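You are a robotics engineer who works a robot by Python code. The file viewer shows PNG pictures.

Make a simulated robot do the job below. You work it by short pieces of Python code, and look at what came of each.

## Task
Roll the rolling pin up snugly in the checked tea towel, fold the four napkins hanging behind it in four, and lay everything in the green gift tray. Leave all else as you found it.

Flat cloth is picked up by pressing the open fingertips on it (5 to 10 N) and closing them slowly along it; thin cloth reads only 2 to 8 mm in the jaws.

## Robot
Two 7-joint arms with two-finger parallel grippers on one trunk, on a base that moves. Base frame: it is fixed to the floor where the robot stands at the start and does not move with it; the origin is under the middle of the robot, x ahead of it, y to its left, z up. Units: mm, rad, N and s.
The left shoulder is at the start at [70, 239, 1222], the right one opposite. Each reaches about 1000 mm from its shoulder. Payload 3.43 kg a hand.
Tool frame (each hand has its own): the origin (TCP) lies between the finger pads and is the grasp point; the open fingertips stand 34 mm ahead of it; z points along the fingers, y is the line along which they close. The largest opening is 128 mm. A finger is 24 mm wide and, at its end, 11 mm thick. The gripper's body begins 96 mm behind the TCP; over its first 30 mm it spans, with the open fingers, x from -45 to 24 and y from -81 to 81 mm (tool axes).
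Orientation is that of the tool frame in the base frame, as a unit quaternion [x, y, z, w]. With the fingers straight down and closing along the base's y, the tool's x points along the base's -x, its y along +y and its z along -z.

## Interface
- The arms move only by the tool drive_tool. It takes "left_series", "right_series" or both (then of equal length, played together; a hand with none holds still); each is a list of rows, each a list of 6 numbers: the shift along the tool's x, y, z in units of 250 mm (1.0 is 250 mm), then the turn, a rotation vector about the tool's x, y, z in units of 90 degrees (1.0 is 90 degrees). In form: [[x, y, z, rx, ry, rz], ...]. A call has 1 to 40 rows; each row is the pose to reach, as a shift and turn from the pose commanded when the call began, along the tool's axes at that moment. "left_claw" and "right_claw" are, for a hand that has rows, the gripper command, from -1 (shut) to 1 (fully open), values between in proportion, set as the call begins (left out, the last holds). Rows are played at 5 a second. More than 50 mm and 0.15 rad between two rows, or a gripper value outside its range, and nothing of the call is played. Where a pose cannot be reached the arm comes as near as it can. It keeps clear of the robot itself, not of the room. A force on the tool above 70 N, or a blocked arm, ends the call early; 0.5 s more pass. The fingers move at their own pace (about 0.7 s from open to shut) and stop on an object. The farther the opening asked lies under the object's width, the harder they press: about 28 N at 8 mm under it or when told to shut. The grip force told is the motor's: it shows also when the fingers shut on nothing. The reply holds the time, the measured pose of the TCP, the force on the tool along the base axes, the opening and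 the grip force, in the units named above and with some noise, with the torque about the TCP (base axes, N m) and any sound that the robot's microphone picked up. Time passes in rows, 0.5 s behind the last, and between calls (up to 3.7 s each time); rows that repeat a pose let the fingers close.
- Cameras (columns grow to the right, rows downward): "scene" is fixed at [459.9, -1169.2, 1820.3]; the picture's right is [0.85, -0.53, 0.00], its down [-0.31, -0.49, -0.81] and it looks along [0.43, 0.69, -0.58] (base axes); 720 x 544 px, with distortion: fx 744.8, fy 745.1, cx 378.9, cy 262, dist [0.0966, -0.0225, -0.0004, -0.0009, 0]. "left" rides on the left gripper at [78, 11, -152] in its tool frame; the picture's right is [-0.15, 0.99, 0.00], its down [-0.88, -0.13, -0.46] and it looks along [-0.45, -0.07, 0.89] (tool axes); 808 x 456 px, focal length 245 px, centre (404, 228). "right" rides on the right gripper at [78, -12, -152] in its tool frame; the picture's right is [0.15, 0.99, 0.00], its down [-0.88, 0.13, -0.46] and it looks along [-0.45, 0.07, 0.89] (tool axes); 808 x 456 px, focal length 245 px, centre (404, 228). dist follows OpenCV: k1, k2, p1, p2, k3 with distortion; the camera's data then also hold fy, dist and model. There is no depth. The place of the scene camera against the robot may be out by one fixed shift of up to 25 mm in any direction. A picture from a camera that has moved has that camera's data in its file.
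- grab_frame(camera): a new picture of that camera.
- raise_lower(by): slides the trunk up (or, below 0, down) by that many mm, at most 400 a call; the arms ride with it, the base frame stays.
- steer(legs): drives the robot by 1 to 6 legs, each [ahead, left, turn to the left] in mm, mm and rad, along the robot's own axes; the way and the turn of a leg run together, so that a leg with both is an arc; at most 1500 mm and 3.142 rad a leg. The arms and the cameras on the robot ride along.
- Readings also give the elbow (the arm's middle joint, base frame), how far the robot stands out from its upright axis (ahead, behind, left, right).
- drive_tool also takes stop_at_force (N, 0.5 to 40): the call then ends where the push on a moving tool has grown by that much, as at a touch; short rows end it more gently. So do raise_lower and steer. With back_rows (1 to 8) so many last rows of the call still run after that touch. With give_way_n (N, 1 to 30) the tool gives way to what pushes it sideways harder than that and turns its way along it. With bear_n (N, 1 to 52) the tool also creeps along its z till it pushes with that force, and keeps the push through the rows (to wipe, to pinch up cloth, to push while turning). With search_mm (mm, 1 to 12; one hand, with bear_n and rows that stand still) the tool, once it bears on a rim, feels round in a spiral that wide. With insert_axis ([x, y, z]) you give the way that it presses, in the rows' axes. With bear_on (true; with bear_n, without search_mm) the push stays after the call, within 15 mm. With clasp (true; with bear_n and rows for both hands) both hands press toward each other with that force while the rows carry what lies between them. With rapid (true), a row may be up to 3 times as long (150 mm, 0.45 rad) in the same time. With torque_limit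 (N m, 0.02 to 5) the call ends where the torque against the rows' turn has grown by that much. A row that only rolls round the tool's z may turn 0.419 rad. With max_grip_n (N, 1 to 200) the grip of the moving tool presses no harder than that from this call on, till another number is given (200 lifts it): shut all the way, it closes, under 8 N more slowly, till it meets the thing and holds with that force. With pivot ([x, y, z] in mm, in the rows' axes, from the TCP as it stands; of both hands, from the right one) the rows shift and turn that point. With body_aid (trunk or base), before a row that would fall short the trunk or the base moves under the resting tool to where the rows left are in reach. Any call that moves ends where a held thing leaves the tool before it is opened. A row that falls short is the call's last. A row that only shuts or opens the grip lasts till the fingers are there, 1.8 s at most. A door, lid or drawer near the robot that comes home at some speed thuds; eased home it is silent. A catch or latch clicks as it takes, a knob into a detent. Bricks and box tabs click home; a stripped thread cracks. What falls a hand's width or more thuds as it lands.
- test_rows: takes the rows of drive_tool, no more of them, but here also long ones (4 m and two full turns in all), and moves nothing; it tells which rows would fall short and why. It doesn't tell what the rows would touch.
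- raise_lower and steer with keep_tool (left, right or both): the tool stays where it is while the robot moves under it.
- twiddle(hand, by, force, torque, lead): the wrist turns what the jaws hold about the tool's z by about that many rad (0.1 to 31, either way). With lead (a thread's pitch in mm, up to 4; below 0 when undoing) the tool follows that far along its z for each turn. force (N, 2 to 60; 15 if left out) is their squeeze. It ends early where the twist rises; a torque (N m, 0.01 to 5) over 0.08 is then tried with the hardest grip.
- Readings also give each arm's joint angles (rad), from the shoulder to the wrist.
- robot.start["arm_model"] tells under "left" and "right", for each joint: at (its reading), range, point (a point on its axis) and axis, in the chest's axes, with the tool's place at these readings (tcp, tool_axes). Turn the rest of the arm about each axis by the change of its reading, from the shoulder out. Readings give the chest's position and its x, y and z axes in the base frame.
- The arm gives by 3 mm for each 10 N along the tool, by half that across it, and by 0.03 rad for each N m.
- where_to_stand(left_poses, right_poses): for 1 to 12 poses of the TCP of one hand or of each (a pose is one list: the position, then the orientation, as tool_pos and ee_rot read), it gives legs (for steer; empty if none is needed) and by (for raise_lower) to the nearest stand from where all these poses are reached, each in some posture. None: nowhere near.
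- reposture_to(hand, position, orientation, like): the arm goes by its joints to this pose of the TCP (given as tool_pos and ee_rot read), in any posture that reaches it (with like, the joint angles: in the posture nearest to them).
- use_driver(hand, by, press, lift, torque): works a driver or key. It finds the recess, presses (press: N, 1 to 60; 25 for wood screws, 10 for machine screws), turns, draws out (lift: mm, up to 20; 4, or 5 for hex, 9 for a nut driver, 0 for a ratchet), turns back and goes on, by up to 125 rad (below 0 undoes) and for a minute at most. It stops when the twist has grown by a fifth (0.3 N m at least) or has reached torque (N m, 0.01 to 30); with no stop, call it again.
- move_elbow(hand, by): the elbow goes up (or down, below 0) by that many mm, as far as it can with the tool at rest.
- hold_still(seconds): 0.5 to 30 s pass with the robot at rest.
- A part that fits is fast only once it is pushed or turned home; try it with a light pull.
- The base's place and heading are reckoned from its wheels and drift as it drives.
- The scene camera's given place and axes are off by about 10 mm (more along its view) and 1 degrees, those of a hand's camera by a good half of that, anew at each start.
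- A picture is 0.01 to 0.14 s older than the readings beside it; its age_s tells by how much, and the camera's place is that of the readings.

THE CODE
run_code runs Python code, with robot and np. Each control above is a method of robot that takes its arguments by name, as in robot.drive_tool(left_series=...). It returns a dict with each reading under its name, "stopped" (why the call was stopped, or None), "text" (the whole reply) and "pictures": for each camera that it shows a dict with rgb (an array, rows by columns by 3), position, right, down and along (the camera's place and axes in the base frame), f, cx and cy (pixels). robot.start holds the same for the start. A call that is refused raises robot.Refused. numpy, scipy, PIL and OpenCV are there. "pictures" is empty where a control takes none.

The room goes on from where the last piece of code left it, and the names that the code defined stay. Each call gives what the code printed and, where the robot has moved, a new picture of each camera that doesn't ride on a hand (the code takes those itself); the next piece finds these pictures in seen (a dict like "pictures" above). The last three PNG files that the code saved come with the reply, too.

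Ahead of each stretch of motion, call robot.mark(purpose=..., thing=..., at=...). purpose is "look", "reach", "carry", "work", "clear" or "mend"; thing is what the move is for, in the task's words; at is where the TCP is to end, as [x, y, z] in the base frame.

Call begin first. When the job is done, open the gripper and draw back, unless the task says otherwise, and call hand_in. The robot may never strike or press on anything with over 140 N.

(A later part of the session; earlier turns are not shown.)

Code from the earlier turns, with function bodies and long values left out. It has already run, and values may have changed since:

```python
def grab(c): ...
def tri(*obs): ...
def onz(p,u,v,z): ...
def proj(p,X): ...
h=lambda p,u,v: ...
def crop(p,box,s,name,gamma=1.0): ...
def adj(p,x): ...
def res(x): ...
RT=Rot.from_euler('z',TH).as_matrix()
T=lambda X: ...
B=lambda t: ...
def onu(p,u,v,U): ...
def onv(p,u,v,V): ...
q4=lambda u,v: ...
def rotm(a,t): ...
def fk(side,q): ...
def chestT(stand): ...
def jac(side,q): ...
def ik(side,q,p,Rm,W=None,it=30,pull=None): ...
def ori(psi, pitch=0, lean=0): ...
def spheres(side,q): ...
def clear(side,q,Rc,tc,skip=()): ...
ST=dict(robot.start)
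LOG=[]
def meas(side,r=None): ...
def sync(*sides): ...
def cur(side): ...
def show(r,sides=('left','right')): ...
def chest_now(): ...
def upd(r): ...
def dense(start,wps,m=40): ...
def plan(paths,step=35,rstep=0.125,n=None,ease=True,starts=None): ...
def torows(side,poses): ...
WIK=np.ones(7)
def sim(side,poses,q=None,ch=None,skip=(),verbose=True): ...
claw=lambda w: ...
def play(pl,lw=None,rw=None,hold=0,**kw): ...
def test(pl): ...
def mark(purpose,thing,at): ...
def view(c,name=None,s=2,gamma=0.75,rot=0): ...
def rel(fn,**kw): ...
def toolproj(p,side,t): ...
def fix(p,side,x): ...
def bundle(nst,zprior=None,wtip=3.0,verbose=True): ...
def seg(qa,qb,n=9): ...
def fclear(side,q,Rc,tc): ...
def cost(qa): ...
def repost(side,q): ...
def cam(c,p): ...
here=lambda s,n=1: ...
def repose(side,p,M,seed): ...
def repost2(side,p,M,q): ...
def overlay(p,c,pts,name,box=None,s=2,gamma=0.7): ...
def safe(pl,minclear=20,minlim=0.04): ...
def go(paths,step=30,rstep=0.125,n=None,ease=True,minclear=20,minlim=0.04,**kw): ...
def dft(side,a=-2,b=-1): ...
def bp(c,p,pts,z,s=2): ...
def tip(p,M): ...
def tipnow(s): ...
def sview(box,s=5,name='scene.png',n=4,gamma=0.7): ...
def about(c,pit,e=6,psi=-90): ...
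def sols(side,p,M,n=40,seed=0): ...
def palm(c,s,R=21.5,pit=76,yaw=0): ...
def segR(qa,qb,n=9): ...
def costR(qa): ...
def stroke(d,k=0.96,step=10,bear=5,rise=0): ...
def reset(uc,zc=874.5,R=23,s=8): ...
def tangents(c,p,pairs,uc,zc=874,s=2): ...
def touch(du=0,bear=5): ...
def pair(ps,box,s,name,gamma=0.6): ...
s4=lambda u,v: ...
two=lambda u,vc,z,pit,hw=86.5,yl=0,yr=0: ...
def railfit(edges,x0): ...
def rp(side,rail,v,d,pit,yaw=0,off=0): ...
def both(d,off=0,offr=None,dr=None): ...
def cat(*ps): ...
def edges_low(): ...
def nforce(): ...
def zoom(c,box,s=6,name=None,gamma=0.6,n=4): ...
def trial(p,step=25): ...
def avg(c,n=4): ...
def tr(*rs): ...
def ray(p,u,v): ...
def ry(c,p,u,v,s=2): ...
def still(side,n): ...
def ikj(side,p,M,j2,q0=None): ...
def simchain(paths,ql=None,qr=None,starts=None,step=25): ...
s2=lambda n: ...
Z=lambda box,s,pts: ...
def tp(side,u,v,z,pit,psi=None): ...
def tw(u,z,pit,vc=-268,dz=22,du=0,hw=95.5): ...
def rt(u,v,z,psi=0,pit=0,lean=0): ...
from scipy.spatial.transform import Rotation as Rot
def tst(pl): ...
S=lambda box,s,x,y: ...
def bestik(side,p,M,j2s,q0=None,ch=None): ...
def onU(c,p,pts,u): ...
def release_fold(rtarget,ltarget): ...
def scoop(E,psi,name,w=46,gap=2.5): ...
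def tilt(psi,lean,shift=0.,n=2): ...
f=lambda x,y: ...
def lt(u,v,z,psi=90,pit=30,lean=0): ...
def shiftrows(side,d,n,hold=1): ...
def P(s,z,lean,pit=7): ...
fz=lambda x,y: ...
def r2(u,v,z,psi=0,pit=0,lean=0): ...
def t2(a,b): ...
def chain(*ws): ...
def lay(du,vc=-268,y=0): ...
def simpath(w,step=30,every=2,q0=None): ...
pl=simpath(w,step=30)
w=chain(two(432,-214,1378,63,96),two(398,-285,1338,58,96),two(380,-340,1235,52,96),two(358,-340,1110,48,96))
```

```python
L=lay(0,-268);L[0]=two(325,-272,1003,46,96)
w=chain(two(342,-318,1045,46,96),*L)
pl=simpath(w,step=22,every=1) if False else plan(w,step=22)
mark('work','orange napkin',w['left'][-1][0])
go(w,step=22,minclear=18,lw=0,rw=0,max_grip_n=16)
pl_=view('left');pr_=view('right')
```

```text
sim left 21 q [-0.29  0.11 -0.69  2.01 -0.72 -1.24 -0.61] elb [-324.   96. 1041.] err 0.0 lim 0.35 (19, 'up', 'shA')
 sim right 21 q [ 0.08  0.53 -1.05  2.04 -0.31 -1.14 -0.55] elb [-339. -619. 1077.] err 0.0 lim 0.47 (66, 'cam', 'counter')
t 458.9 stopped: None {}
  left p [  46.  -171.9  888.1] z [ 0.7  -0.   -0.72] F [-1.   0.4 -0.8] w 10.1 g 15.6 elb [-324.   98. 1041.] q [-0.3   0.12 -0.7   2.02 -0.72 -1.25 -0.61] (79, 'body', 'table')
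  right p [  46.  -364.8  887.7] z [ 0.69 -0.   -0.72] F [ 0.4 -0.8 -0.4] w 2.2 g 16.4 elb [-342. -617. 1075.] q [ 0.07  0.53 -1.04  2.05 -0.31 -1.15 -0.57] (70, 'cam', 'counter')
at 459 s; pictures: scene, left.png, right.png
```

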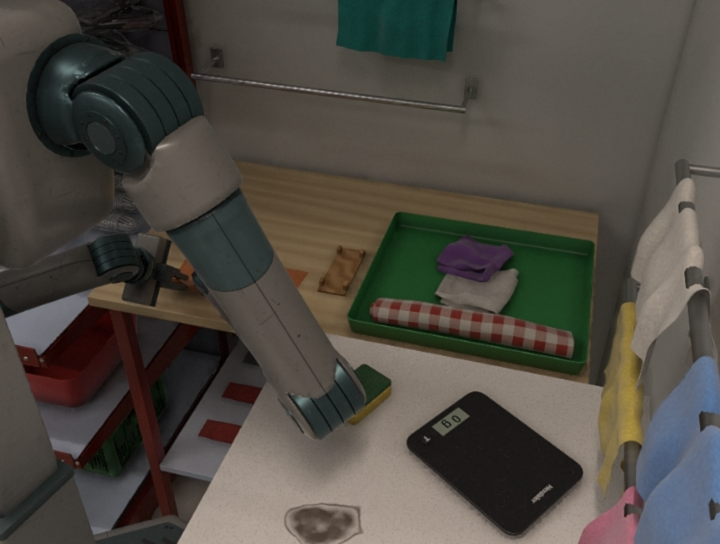

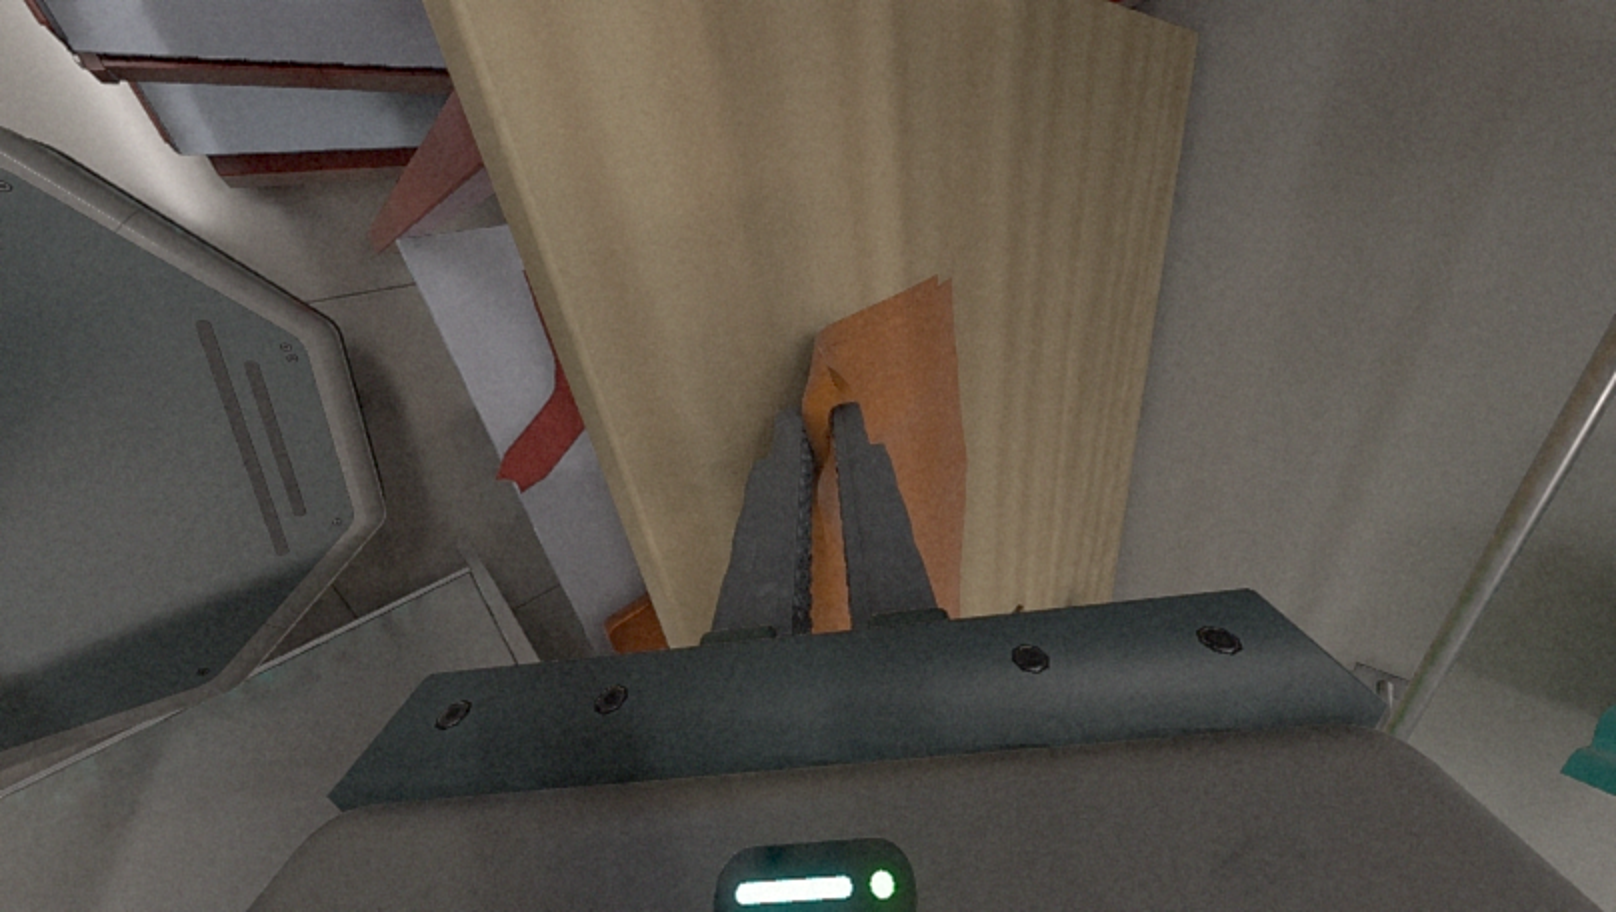

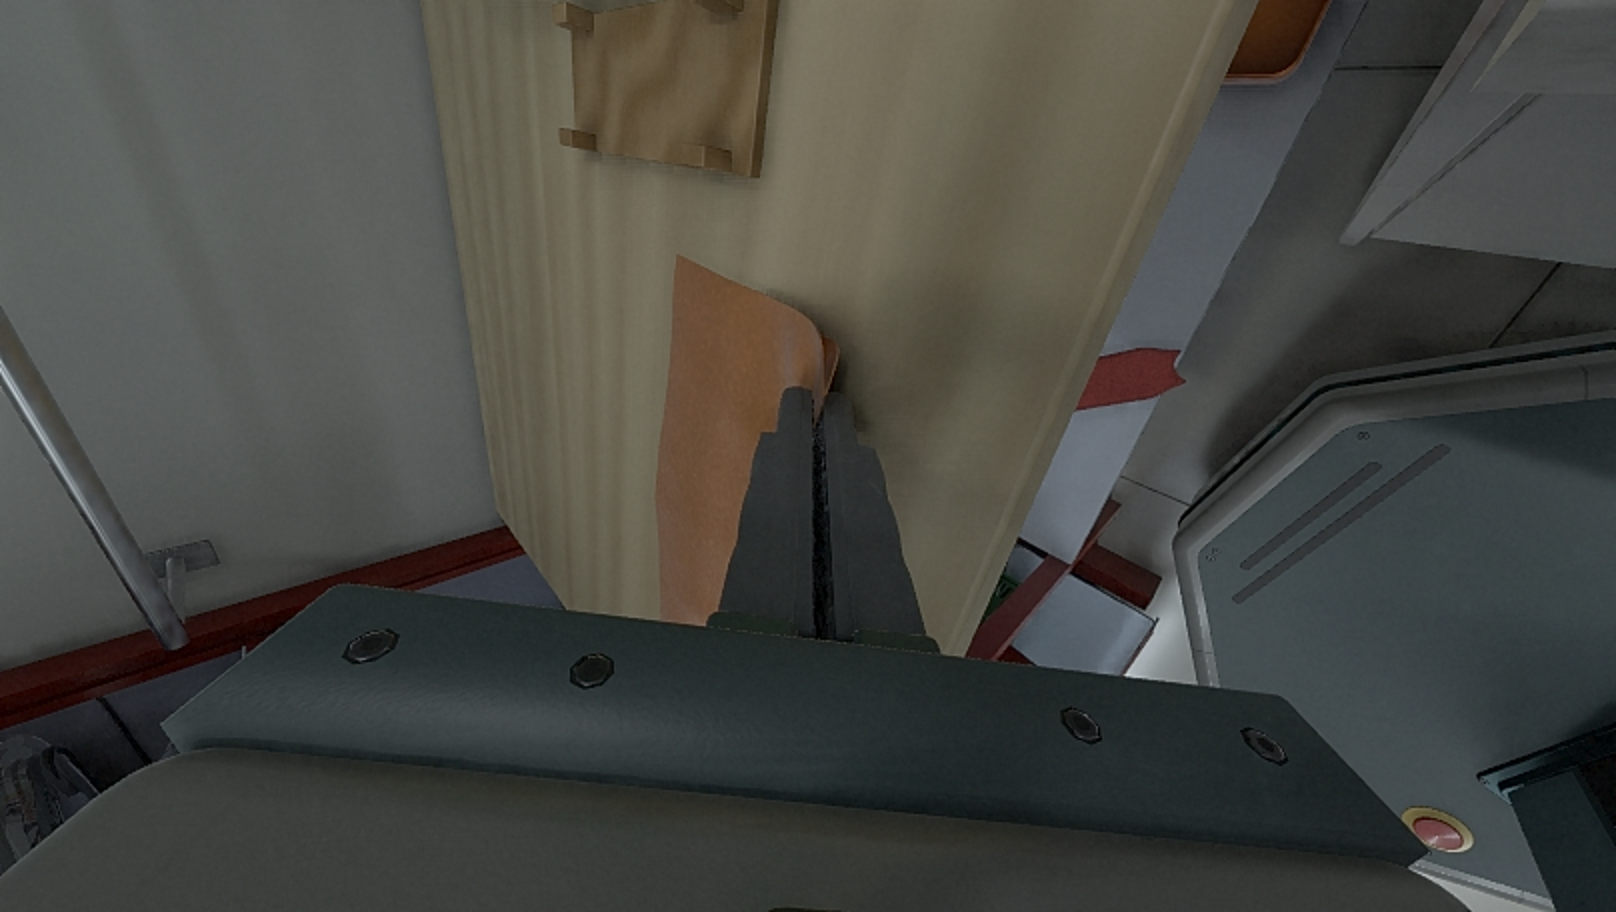

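```python
print(bp('right',pr_,[(678,255),(780,297)],852),bp('left',pl_,[(938,275),(951,279),(830,328)],852))
mark('clear','orange napkin',(127,-376,927))
release_fold((127,-376,893),(150,-145,945,34))
pl_=view('left');pr_=view('right')
```

```text
[[ 186.6 -404.7  852. ]
 [ 109.2 -401.9  852. ]] [[ 176.9 -131.1  852. ]
 [ 188.9 -135.5  852. ]
 [  94.4 -137.2  852. ]]
t 461.6 stopped: None {}
  left p [  25.1 -171.3  906.7] z [ 0.7  -0.01 -0.72] F [-1.4  0.2 -1.4] w 16.1 g 0.1 elb [-342.  101. 1046.] q [-0.34  0.12 -0.72  2.09 -0.75 -1.28 -0.62] (106, 'body', 'table')
  right p [  24.3 -364.3  906.3] z [ 0.69 -0.   -0.72] F [ 0.1 -1.3 -0.1] w 16.2 g 0.0 elb [-357. -623. 1079.] q [ 0.04  0.55 -1.04  2.13 -0.33 -1.2  -0.58] (88, 'cam', 'counter')
 sim left 16 q [-0.05  0.09 -0.51  2.18 -0.33 -1.64 -0.92] elb [-224.   68. 1029.] err 0.0 lim 0.31 (83, 'fore', 'shA')
 sim right 16 q [ 0.84  0.44 -1.35  1.7   0.91 -1.53 -2.17] elb [ -84. -638. 1195.] err 0.0 lim 0.35 (91, 'body', 'counter')
t 465.4 stopped: None {}
  left p [ 131.1 -144.9  973.2] z [ 0.55  0.   -0.83] F [-1.6  0.1 -0.9] w 40.1 g 0.0 elb [-224.   69. 1029.] q [-0.06  0.1  -0.51  2.2  -0.34 -1.65 -0.92] (83, 'fore', 'shA')
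  right p [ 126.8 -376.8  926.4] z [ 0.  0. -1.] F [0.1 0.2 0.6] w 44.2 g 0.0 elb [ -83. -641. 1194.] q [ 0.83  0.45 -1.35  1.73  0.9  -1.54 -2.16] (157, 'body', 'table')
at 465 s; pictures: scene, left.png, right.png
```

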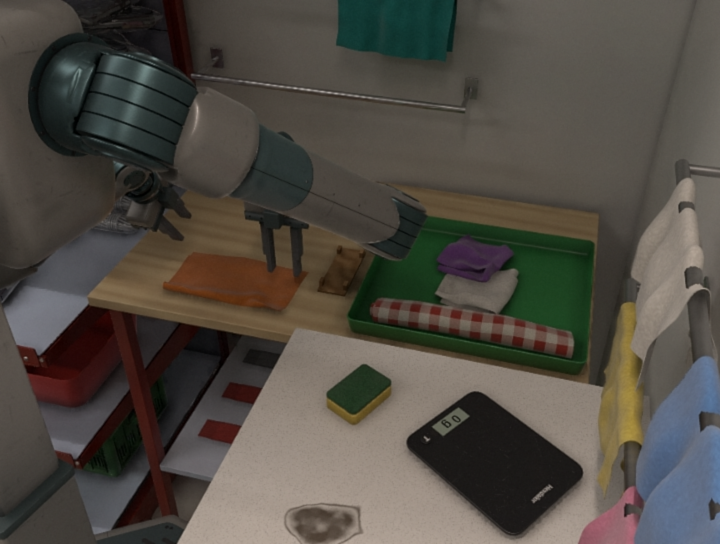

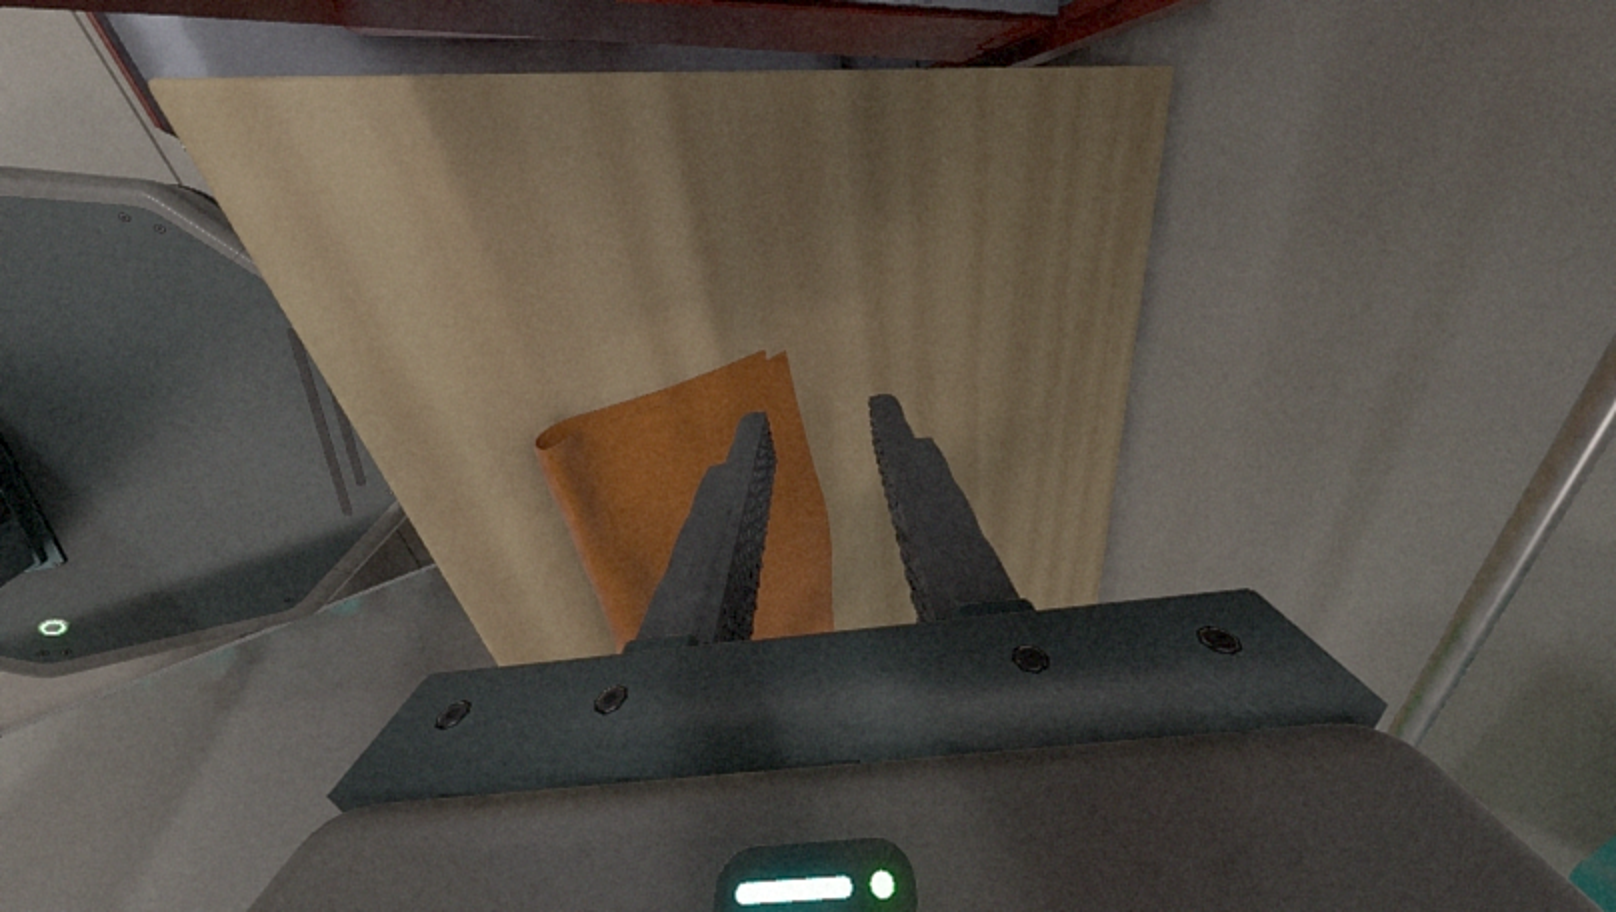

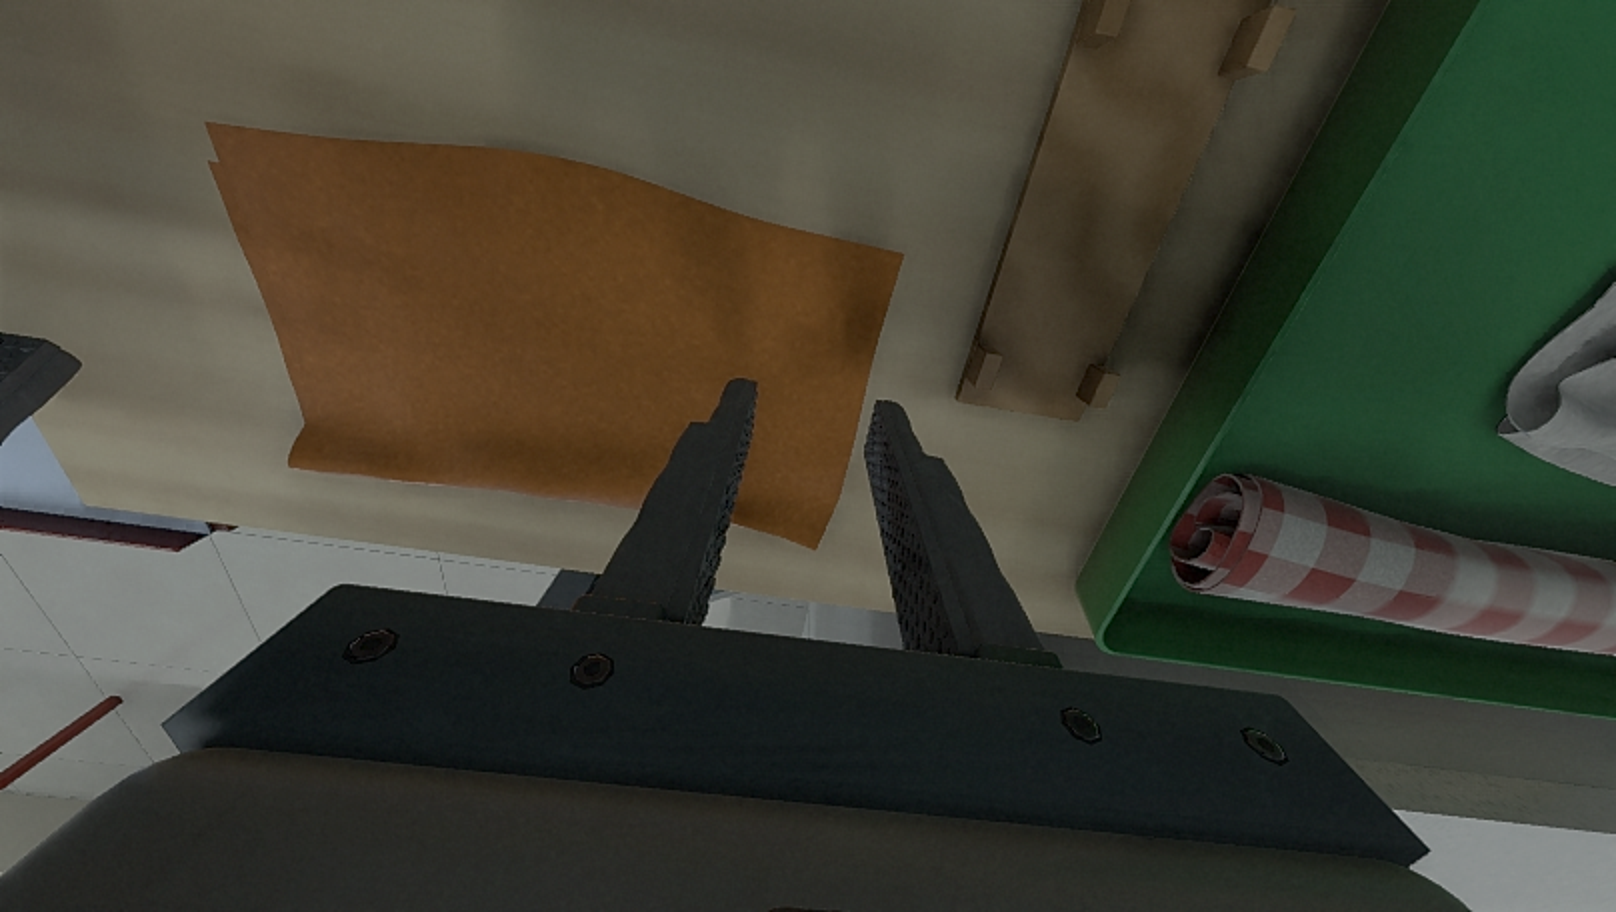

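```python
print(bp('right',pr_,[(903,255),(880,340),(860,420),(838,495),(817,548),(205,122),(208,161),(304,425),(288,465),(540,155)],853))
pz=zoom('right',(680,200,1000,580),5,'rz.png',gamma=0.8,n=8)
sview((150,230,330,330),7,'sz.png',n=8)
```

```text
[[ 188.3 -404.5  853. ]
 [ 152.7 -403.1  853. ]
 [ 113.8 -402.3  853. ]
 [  70.8 -399.8  853. ]
 [  35.5 -394.8  853. ]
 [ 191.3 -138.   853. ]
 [ 178.1 -134.2  853. ]
 [  67.3 -137.1  853. ]
 [  42.5 -122.3  853. ]
 [ 200.5 -260.2  853. ]]
at 465 s; pictures: rz.png, sz.png
```

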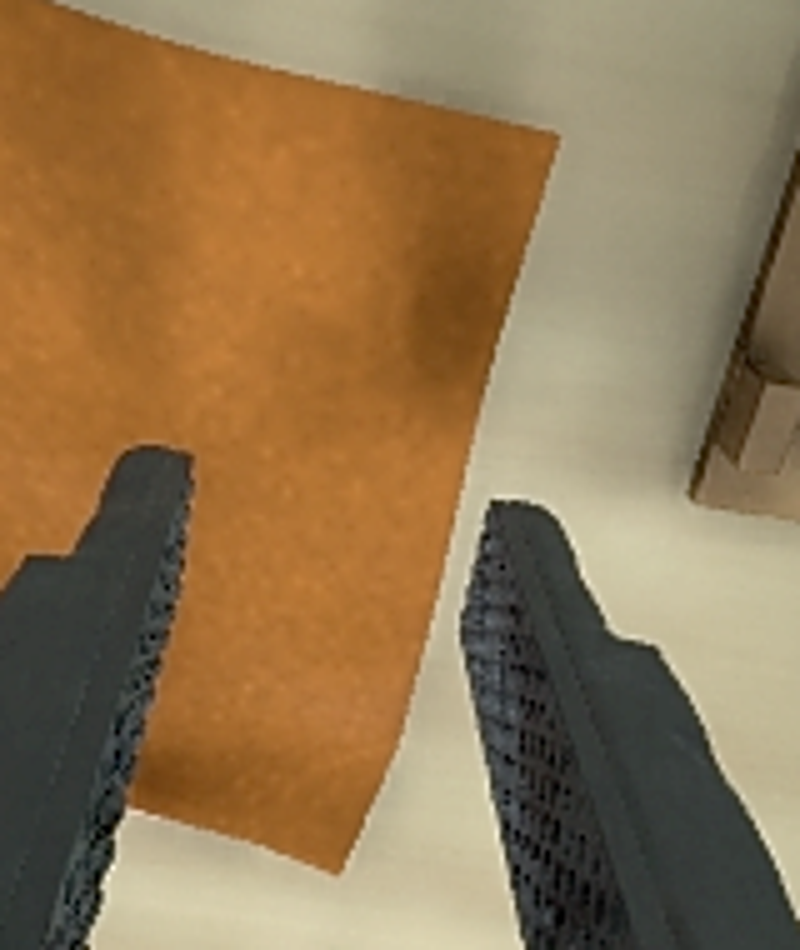

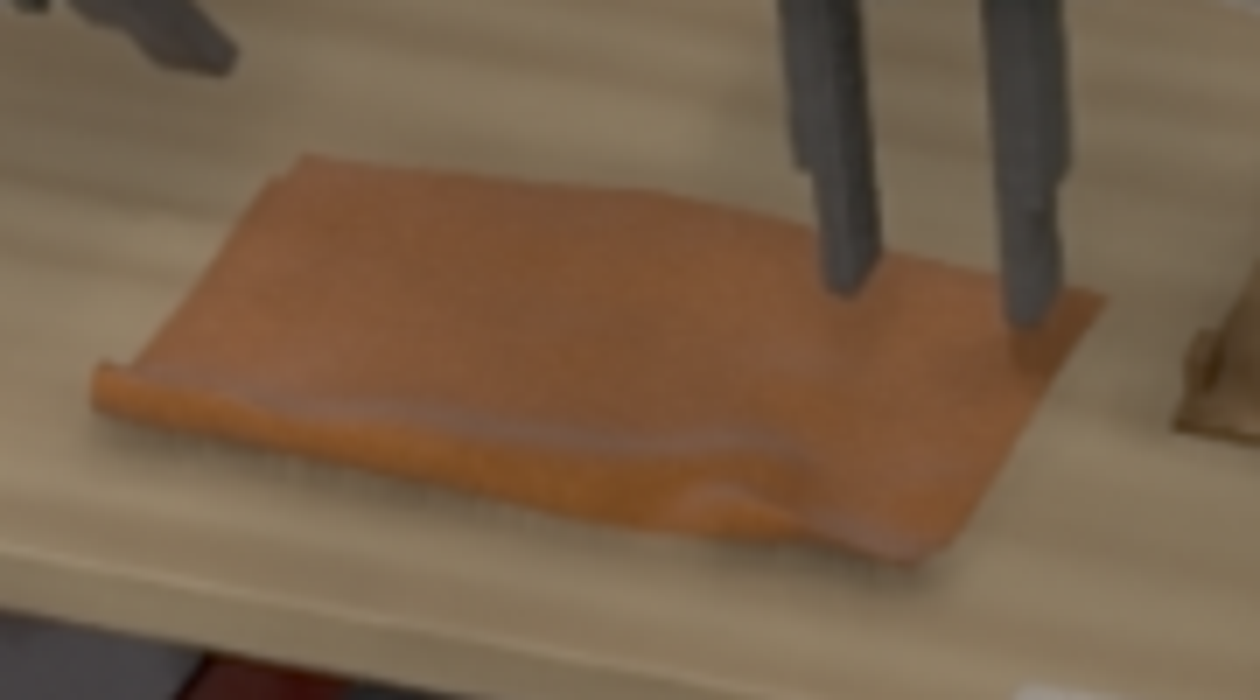

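```python
mark('reach','orange napkin',(118,-362,885))
go({'right':[rt(118,-362,857,0,0,0.55)]},step=14,rw=38,hold=1)
mark('work','orange napkin',(118,-362,885))
play(still('right',4),rw=38,bear_n=10)
dft('right')
pr_=zoom('right',(640,280,1000,600),5,'rz.png',gamma=0.8,n=4)
```

```text
sim right 4 q [ 0.79  0.42 -1.37  1.66  0.86 -1.48 -2.17] elb [ -90. -626. 1177.] err 0.0 lim 0.48 (119, 'body', 'table')
t 466.6 stopped: None {}
  right p [ 118.5 -362.9  890.7] z [-0.  0. -1.] F [ 0.4 -0.1  0.7] w 38.2 g 0.1 elb [ -89. -627. 1177.] q [ 0.79  0.42 -1.38  1.67  0.85 -1.49 -2.15] (121, 'body', 'table')
t 467.7 stopped: None {}
  right p [ 117.8 -362.4  885.7] z [-0.  0. -1.] F [-2.  -1.1 12.8] w 38.4 g 0.8 elb [ -89. -625. 1175.] q [ 0.78  0.41 -1.38  1.66  0.85 -1.48 -2.16] (117, 'body', 'table')
right dF [-2.4 -1.  12.1] dT [-0.337 -0.071 -0.07 ] centre of pressure u,v 12.7 -24.9
at 468 s; pictures: scene, rz.png
```

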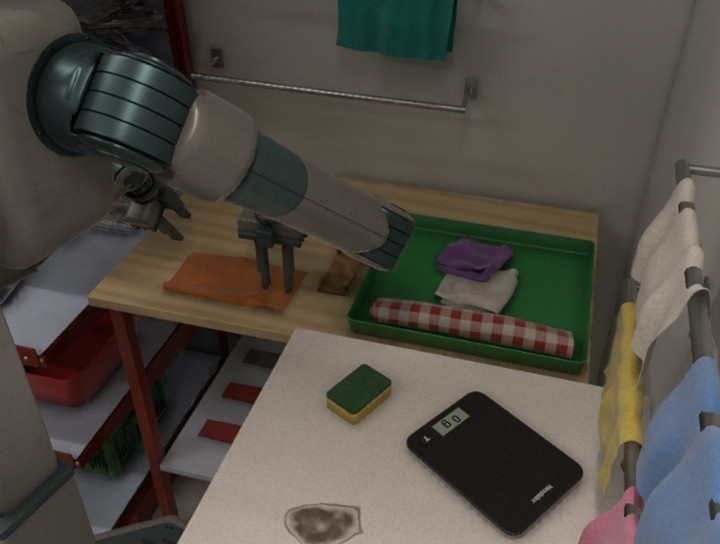

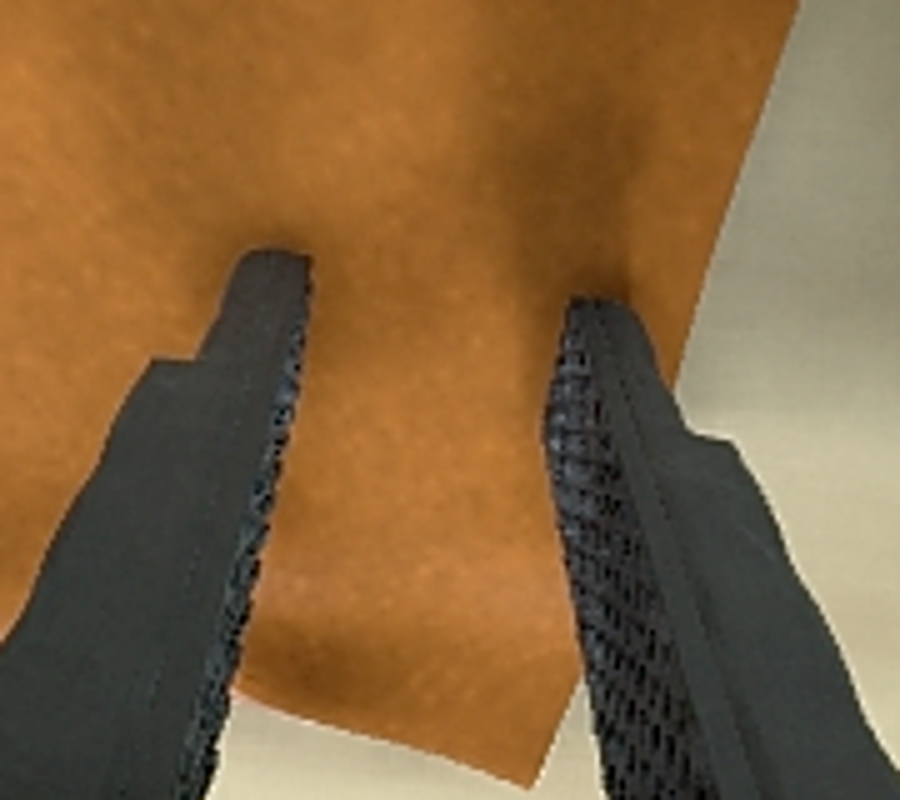

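```python
def ml(side='right'):
    M=RT.T@meas(side)[1];print('meas lean',np.degrees(M[1,2]).round(2),'pitch',np.degrees(M[0,2]).round(2))
ml()
play(tilt(0,-0.1,0,1),hold=2,rw=38,bear_n=10)
ml();dft('right',-3,-1);dft('right')
```

```text
meas lean 0.15 pitch -0.07
t 468.4 stopped: None {}
  right p [ 117.7 -362.4  885.7] z [ 0.01 -0.   -1.  ] F [-1.7 -0.1  9.7] w 38.3 g 0.4 elb [ -90. -626. 1175.] q [ 0.78  0.41 -1.39  1.66  0.84 -1.48 -2.15] (116, 'body', 'table')
meas lean -0.12 pitch 0.32
right dF [-2.1  0.1  9. ] dT [-0.19  -0.029 -0.05 ] centre of pressure u,v 11.3 -21.3
right dF [ 0.3  1.1 -3.1] dT [0.147 0.042 0.02 ] centre of pressure u,v 16.8 -35.6
at 468 s; pictures: scene
```

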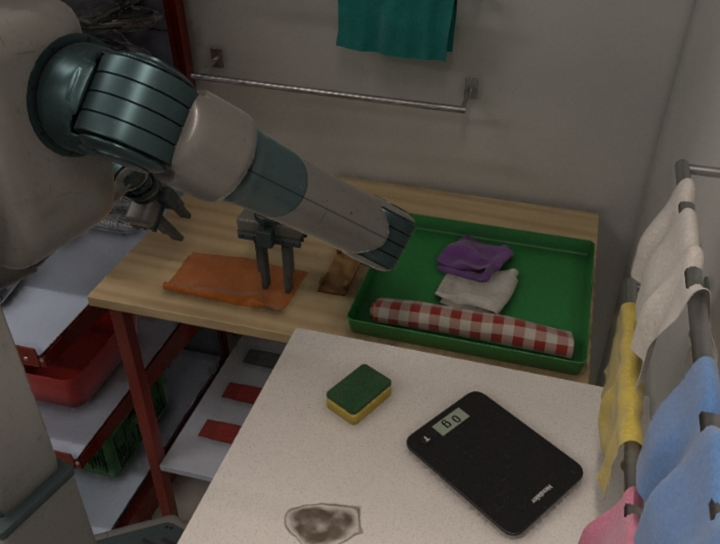

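```python
play(tilt(0,-0.7,0,1),hold=2,rw=38,bear_n=10)
ml();dft('right',-4,-1);dft('right')
```

```text
t 469.2 stopped: None {}
  right p [ 118.  -362.1  885.6] z [-0.   -0.01 -1.  ] F [-1.8 -0.9  9.5] w 38.3 g 0.5 elb [ -88. -624. 1175.] q [ 0.79  0.41 -1.39  1.66  0.84 -1.49 -2.15] (116, 'body', 'table')
meas lean -0.43 pitch -0.17
right dF [-2.2 -0.8  8.8] dT [-0.065 -0.13  -0.02 ] centre of pressure u,v 23.4 -4.3
right dF [-0.1 -0.9 -0.2] dT [ 0.125 -0.101  0.03 ] centre of pressure u,v -521.9 -768.4
at 469 s; pictures: scene
```

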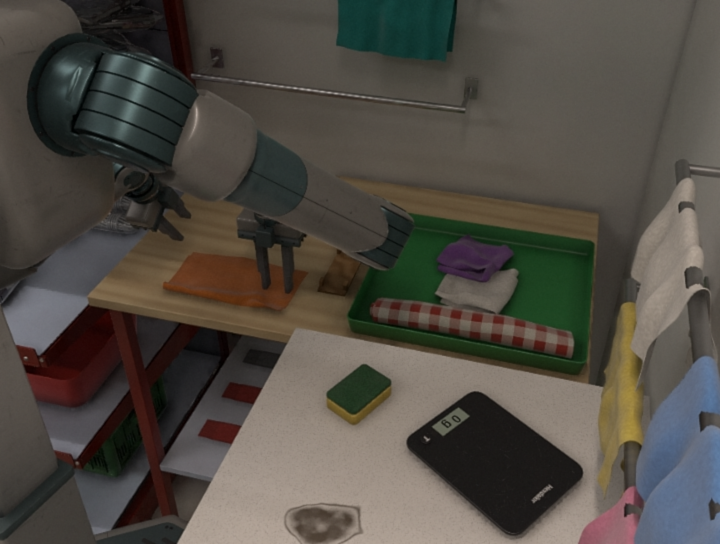

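```python
play(still('right',6),rw=0,bear_n=10,max_grip_n=40)
pr_=zoom('right',(600,220,1040,600),5,'rz.png',gamma=0.8,n=4)
sview((150,230,330,330),7,'sz.png',n=6)
```

```text
t 475.4 stopped: None {}
  right p [ 118.8 -362.7  885.7] z [ 0.   -0.01 -1.  ] F [ 0.3 -1.5  9.7] w 0.0 g 2.9 elb [ -88. -624. 1175.] q [ 0.79  0.41 -1.39  1.66  0.84 -1.49 -2.15] (115, 'body', 'table')
at 475 s; pictures: scene, rz.png, sz.png
```

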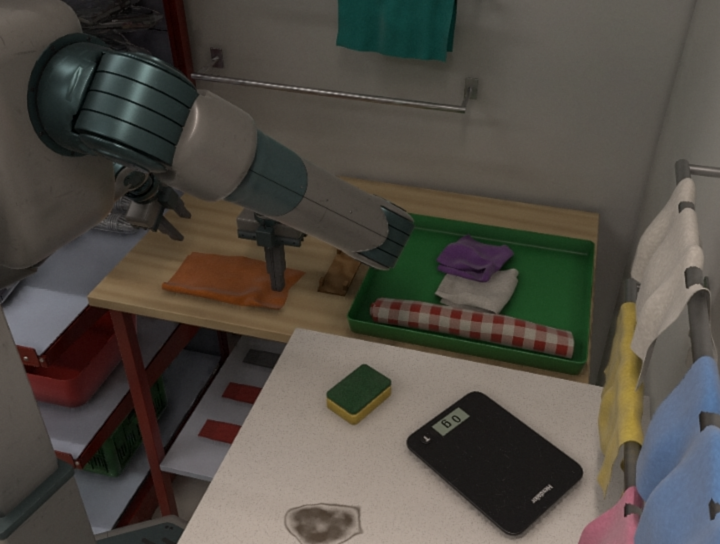

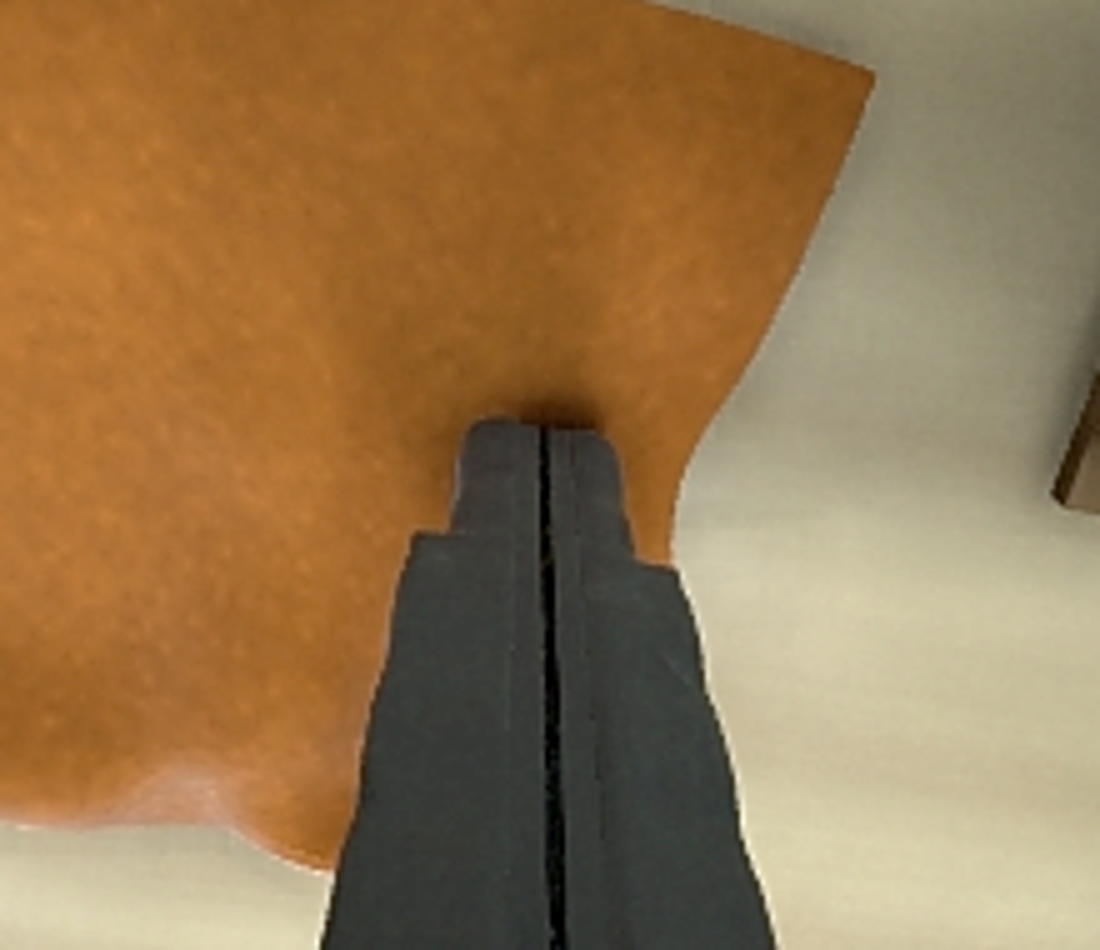

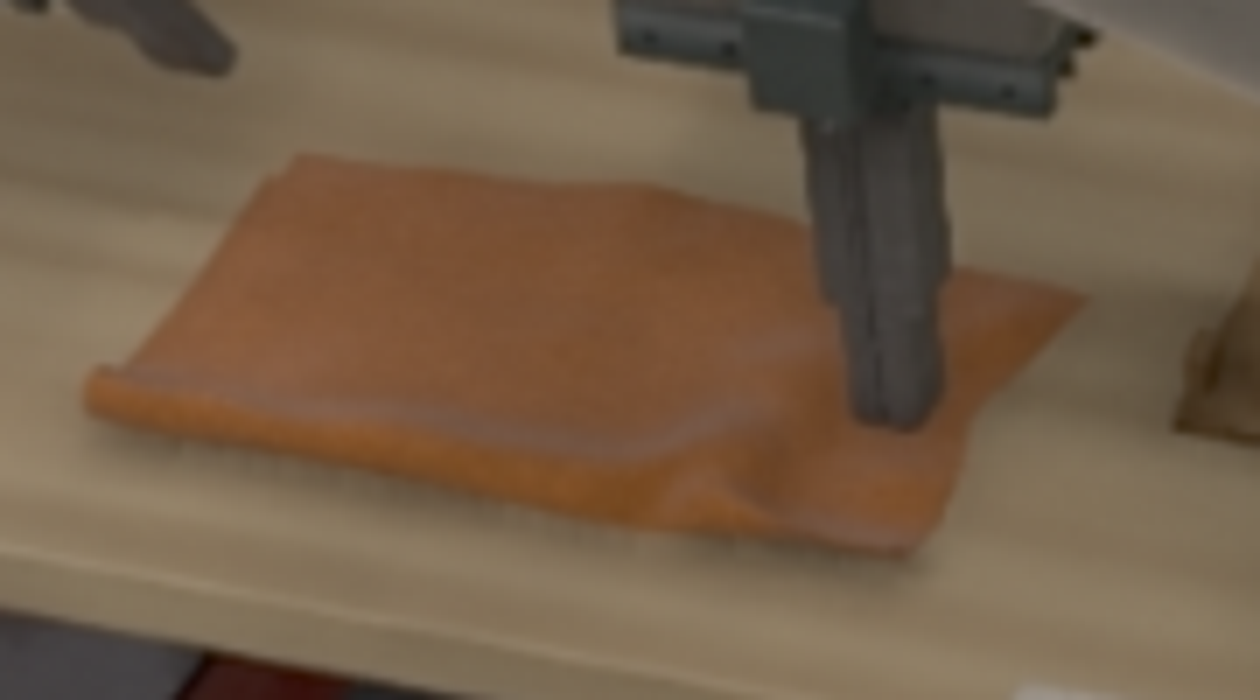

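```python
def row(i):
    L_=LOG[i];p=T(L_['right_tool_pos']);M=RT.T@Rot.from_quat(L_['right_ee_rot']).as_matrix()
    F=np.array(L_['right_contact_force'])@RT;Tq=np.array(L_['right_ft_torque'])@RT
    print(i,round(L_.get('time',L_.get('t',0)),1),p.round(1),'lean',np.degrees(M[1,2]).round(2),'pit',np.degrees(M[0,2]).round(2),'psi',np.degrees(np.arctan2(M[1,0],M[0,0])).round(0),'F',F.round(1),'T',Tq.round(3),'w',L_['right_width'],'g',L_['right_grasp_force'])
print([k for k in LOG[-1] if 'right' in k or 'time' in k])
for i in range(len(LOG)):
    try:
        p=T(LOG[i]['right_tool_pos']);M=RT.T@Rot.from_quat(LOG[i]['right_ee_rot']).as_matrix()
        if p[2]<900 and M[2,2]<-0.99 and p[1]>-480 and i>60: row(i)
    except Exception as e: pass
```

```text
['right_tool_pos', 'right_ee_rot', 'right_contact_force', 'right_mean force', 'right_ft_torque', 'right_width', 'right_grasp_force', 'right_joint angles', 'right_elbow', "right joints allow a turn about the tool's z of"]
66 0 [ 109.5 -257.5  887.6] lean -0.19 pit 0.17 psi -2.0 F [ 0.3 -0.4  0.8] T [0.063 0.024 0.   ] w 44.2 g 0.1
67 0 [ 109.9 -257.6  885.4] lean -0.09 pit 0.21 psi -2.0 F [-1.3 -1.   7.9] T [0.071 0.003 0.   ] w 44.2 g 0.1
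68 0 [ 110.4 -258.   885.5] lean -0.11 pit -0.04 psi -2.0 F [-1.1 -0.9  5.9] T [0.048 0.037 0.   ] w 1.9 g 27.7
69 0 [ 110.4 -258.1  885.6] lean -0.11 pit -0.04 psi -2.0 F [ 0.1 -0.8  3. ] T [ 0.085  0.004 -0.01 ] w 44.4 g 0.0
72 0 [ 181.4 -349.8  890.9] lean 0.34 pit -0.91 psi -88.0 F [ 0.  -0.3  1. ] T [ 0.043 -0.012  0.   ] w 28.4 g 0.1
73 0 [ 180.8 -349.9  885.1] lean 0.19 pit -0.97 psi -88.0 F [-1.1  0.2  8.1] T [-0.007  0.17   0.   ] w 25.8 g 1.1
74 0 [ 181.5 -348.4  886.4] lean 0.43 pit -0.7 psi -88.0 F [-1.7  2.4  7. ] T [0.063 0.01  0.   ] w 1.8 g 16.8
83 0 [ 264.7 -348.3  892.4] lean -0.16 pit 2.87 psi -86.0 F [-0.1  0.4  1.2] T [-0.034 -0.037 -0.01 ] w 1.8 g 16.4
84 0 [ 264.7 -348.3  890.5] lean 0.06 pit 2.0 psi -87.0 F [-0.1  0.1  2.4] T [-0.02  -0.036  0.   ] w 1.8 g 16.5
85 0 [ 263.7 -348.7  889.4] lean 0.01 pit 1.9 psi -87.0 F [-0.3 -0.3  1. ] T [ 0.039 -0.076  0.01 ] w 21.8 g 0.0
87 0 [ 207.9 -376.1  889. ] lean -1.89 pit -0.13 psi 7.0 F [0.2 0.1 0.7] T [-0.022  0.02   0.   ] w 43.8 g 0.0
88 0 [ 208.5 -375.9  886.2] lean -1.56 pit -0.02 psi 7.0 F [-0.8 -0.5  6.7] T [0.232 0.031 0.03 ] w 43.7 g 0.0
89 0 [ 208.7 -377.8  884.8] lean 1.56 pit 0.02 psi 7.0 F [-0.9  0.3  7. ] T [-0.048  0.139  0.01 ] w 43.8 g 0.1
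90 0 [ 206.7 -360.4  884.9] lean 1.59 pit -0.08 psi 6.0 F [ 1.2 -3.4  5.5] T [-0.127 -0.005  0.04 ] w 44.2 g 1.2
91 0 [ 206.3 -361.4  885.3] lean 3.44 pit 0.16 psi 7.0 F [ 0.1 -3.7  5.5] T [-0.306 -0.126  0.02 ] w 22.2 g 2.2
92 0 [ 204.9 -346.2  885. ] lean 1.85 pit -0.13 psi 7.0 F [-1.1 -0.3  5.7] T [-0.124 -0.09   0.   ] w 44.2 g 0.1
93 0 [ 204.8 -345.9  884.8] lean 1.2 pit 0.03 psi 6.0 F [-1.6 -2.2  7.6] T [ 0.264 -0.038  0.04 ] w 44.2 g 0.1
94 0 [ 204.8 -344.8  885.2] lean 1.2 pit 0.39 psi 7.0 F [0.4 0.4 8.7] T [ 0.085 -0.01  -0.02 ] w 10.7 g 17.7
110 0 [ 116.  -379.6  889. ] lean 0.9 pit 0.22 psi 1.0 F [-0.4  0.4  0.9] T [-0.06  -0.095  0.01 ] w 47.0 g 0.0
111 0 [ 115.5 -379.2  884.9] lean 1.11 pit 0.3 psi 1.0 F [-0.  -0.9  9.2] T [0.164 0.134 0.03 ] w 47.0 g 0.0
112 0 [ 116.4 -378.9  885.5] lean 1.13 pit -0.06 psi 1.0 F [-1.  -0.8  8.2] T [ 0.178 -0.028  0.   ] w 2.0 g 27.9
114 0 [ 111.2 -370.3  889.2] lean 0.02 pit 0.26 psi 0.0 F [ 0.2 -0.3  0.6] T [ 0.078 -0.004  0.01 ] w 2.0 g 28.1
116 0 [ 109.2 -395.9  886.1] lean 2.25 pit -0.11 psi 0.0 F [-0.1 -0.4  1. ] T [ 0.044 -0.026  0.02 ] w 45.5 g 0.0
117 0 [ 109.5 -395.8  885. ] lean 1.85 pit -0.02 psi 0.0 F [-1.1 -0.5  9.3] T [-0.213  0.005  0.02 ] w 45.4 g 0.0
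118 0 [ 109.8 -382.3  885.2] lean 2.13 pit 0.21 psi 0.0 F [ 0.5 -5.8  6.3] T [-0.151  0.057  0.06 ] w 46.3 g 2.1
119 0 [ 110.1 -382.1  885.1] lean 1.96 pit 0.03 psi -0.0 F [ 0.2 -6.1  8. ] T [-0.338  0.12   0.04 ] w 46.4 g 2.7
120 0 [ 110.8 -380.4  885.1] lean 2.25 pit -0.1 psi -0.0 F [-0.5 -0.8  1.2] T [ 0.109 -0.073 -0.01 ] w 27.4 g 0.0
121 0 [ 110.6 -380.4  884.8] lean 2.13 pit 0.21 psi 0.0 F [-0.8 -1.6  9.9] T [0.181 0.064 0.01 ] w 27.4 g 0.0
122 0 [ 110.9 -379.5  885.1] lean 2.45 pit 0.34 psi -0.0 F [-0.2  2.3  8.5] T [ 0.166 -0.085  0.01 ] w 13.1 g 17.8
124 0 [ 115.2 -393.7  888.4] lean 1.0 pit -0.35 psi 0.0 F [ 0.2 -0.7  5.7] T [0.147 0.028 0.02 ] w 12.7 g 16.8
125 0 [ 115.4 -393.7  888.3] lean 1.0 pit -0.35 psi 0.0 F [ 0.2 -0.7  5.9] T [0.175 0.043 0.02 ] w 12.7 g 17.3
126 0 [ 115.6 -394.2  885.5] lean 0.59 pit -0.26 psi 0.0 F [-0.8 -0.4  3.5] T [-0.036  0.02  -0.01 ] w 44.8 g 0.5
127 0 [ 115.1 -383.5  885.7] lean 1.09 pit 0.06 psi -0.0 F [ 0.4 -1.9  6.2] T [-0.132  0.108 -0.01 ] w 45.0 g 0.9
128 0 [ 115.3 -383.1  885.5] lean 0.87 pit -0.03 psi -0.0 F [-0.1 -2.2  9.8] T [-0.24   0.152 -0.01 ] w 45.0 g 1.5
129 0 [ 115.5 -382.6  885.4] lean 1.09 pit 0.06 psi -0.0 F [-0.5 -2.5 10.4] T [ 0.024 -0.063  0.02 ] w 13.0 g 18.1
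131 0 [ 119.5 -380.9  885.9] lean 1.38 pit -0.08 psi 0.0 F [-0.2 -0.2  1.5] T [ 0.017 -0.056  0.01 ] w 13.0 g 17.6
132 0 [ 119.5 -380.5  885.9] lean 1.28 pit -0.12 psi 0.0 F [-0.3 -0.   5.9] T [-0.152  0.071 -0.02 ] w 44.9 g 0.2
133 0 [ 119.5 -380.5  885.7] lean 1.13 pit -0.05 psi 0.0 F [-0.4  0.2  9.9] T [-0.286  0.073 -0.02 ] w 44.8 g 0.1
134 0 [ 119.8 -381.3  885.6] lean 1.13 pit -0.05 psi -0.0 F [-1.  -2.  10.2] T [-0.238  0.11  -0.06 ] w 27.1 g 0.7
135 0 [ 120.2 -367.4  885.4] lean 0.62 pit -0.01 psi 0.0 F [ 0.3 -3.2 10.6] T [-0.184 -0.008 -0.01 ] w 27.2 g 0.6
136 0 [ 120.2 -367.6  885.6] lean 1.22 pit 0.35 psi 0.0 F [ 1.3 -2.8 10.6] T [-0.24   0.138  0.02 ] w 27.2 g 0.2
137 0 [ 120.5 -367.8  886.1] lean 1.09 pit 0.05 psi 0.0 F [ 0.  -0.1  1. ] T [ 0.043 -0.012 -0.01 ] w 47.8 g 0.1
138 0 [ 120.6 -367.5  885.5] lean 0.68 pit 0.14 psi 0.0 F [-1.1 -0.3 11.6] T [-0.213  0.019 -0.03 ] w 47.8 g 0.1
139 0 [ 120.7 -367.2  885.4] lean 0.43 pit 0.17 psi -0.0 F [-1.  -1.1 10.6] T [-0.079  0.032 -0.01 ] w 47.8 g 0.2
140 0 [ 121.5 -367.6  885.3] lean 0.58 pit 0.1 psi -0.0 F [-0.4 -2.1 12. ] T [-0.049 -0.009  0.02 ] w 11.2 g 20.5
142 0 [ 123.4 -374.3  885.7] lean -1.04 pit -0.16 psi 0.0 F [-0.3 -0.5  3.1] T [0.028 0.015 0.02 ] w 10.6 g 18.6
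143 0 [ 123.2 -374.3  885.6] lean -0.94 pit -0.12 psi 0.0 F [-0.6 -0.9  6.5] T [0.034 0.023 0.02 ] w 10.6 g 18.6
144 0 [ 123.7 -374.7  885.8] lean -0.68 pit -0.14 psi 0.0 F [ 0.1 -1.3  5.6] T [0.125 0.062 0.   ] w 50.3 g 0.1
145 0 [ 123.8 -375.3  885.2] lean 0.44 pit -0.2 psi 0.0 F [-0.6 -1.5 10.2] T [0.136 0.133 0.04 ] w 50.3 g 0.0
146 0 [ 123.9 -375.6  885.2] lean 0.68 pit 0.14 psi 0.0 F [ 0.9 -0.8 10.3] T [ 0.055  0.045 -0.02 ] w 4.8 g 7.8
151 0 [ 304.6 -370.5  886.2] lean -3.3 pit -0.06 psi -0.0 F [ 0.5 -0.9  5. ] T [ 0.149 -0.015  0.   ] w 2.8 g 25.3
152 0 [ 304.9 -371.4  886.9] lean -3.04 pit -0.08 psi 0.0 F [ 0.7 -1.5  5.4] T [ 0.184 -0.006 -0.03 ] w 35.5 g 0.0
155 0 [ 344.5 -349.4  890.6] lean 4.97 pit -0.16 psi 0.0 F [-0.3 -0.6  0.6] T [ 0.11  -0.087 -0.01 ] w 50.5 g 0.1
156 0 [ 345.2 -348.8  888.2] lean 4.76 pit -0.24 psi 0.0 F [-0.7  0.4  4.8] T [-0.183 -0.022 -0.02 ] w 50.5 g 0.2
157 0 [ 345.8 -378.2  888.1] lean 4.78 pit 0.01 psi 0.0 F [-0.2  2.1  6.4] T [-0.276 -0.005  0.   ] w 50.2 g 0.0
158 0 [ 314.5 -372.6  886.9] lean 0.72 pit 0.04 psi -0.0 F [ 0.3 -0.7  0.4] T [0.119 0.026 0.02 ] w 54.2 g 0.0
159 0 [ 314.8 -372.2  885.4] lean 0.26 pit -0.02 psi -0.0 F [-1.3 -0.6 10.7] T [-0.186  0.049 -0.02 ] w 54.2 g 0.1
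160 0 [ 314.9 -372.1  885.3] lean 0.26 pit -0.02 psi -0.0 F [-1.2 -1.   9.9] T [-0.024  0.063 -0.01 ] w 54.1 g 0.0
161 0 [ 315.7 -372.8  885.4] lean 0.32 pit 0.12 psi 0.0 F [-0.7 -2.2  9.7] T [-0.033 -0.051  0.   ] w 3.6 g 7.6
191 0 [ 118.5 -362.9  890.7] lean 0.04 pit -0.11 psi -0.0 F [ 0.4 -0.1  0.7] T [0.019 0.05  0.01 ] w 38.2 g 0.1
192 0 [ 117.8 -362.4  885.7] lean 0.15 pit -0.07 psi 0.0 F [-2.  -1.1 12.8] T [-0.318 -0.021 -0.06 ] w 38.4 g 0.8
193 0 [ 117.7 -362.4  885.7] lean -0.12 pit 0.32 psi 0.0 F [-1.7 -0.1  9.7] T [-0.171  0.021 -0.04 ] w 38.3 g 0.4
194 0 [ 118.  -362.1  885.6] lean -0.43 pit -0.17 psi -0.0 F [-1.8 -0.9  9.5] T [-0.046 -0.08  -0.01 ] w 38.3 g 0.5
195 0 [ 118.8 -362.7  885.7] lean -0.66 pit 0.11 psi -0.0 F [ 0.3 -1.5  9.7] T [-0.032 -0.079  0.02 ] w 0.0 g 2.9
at 475 s; pictures: none, as the robot has not moved
```

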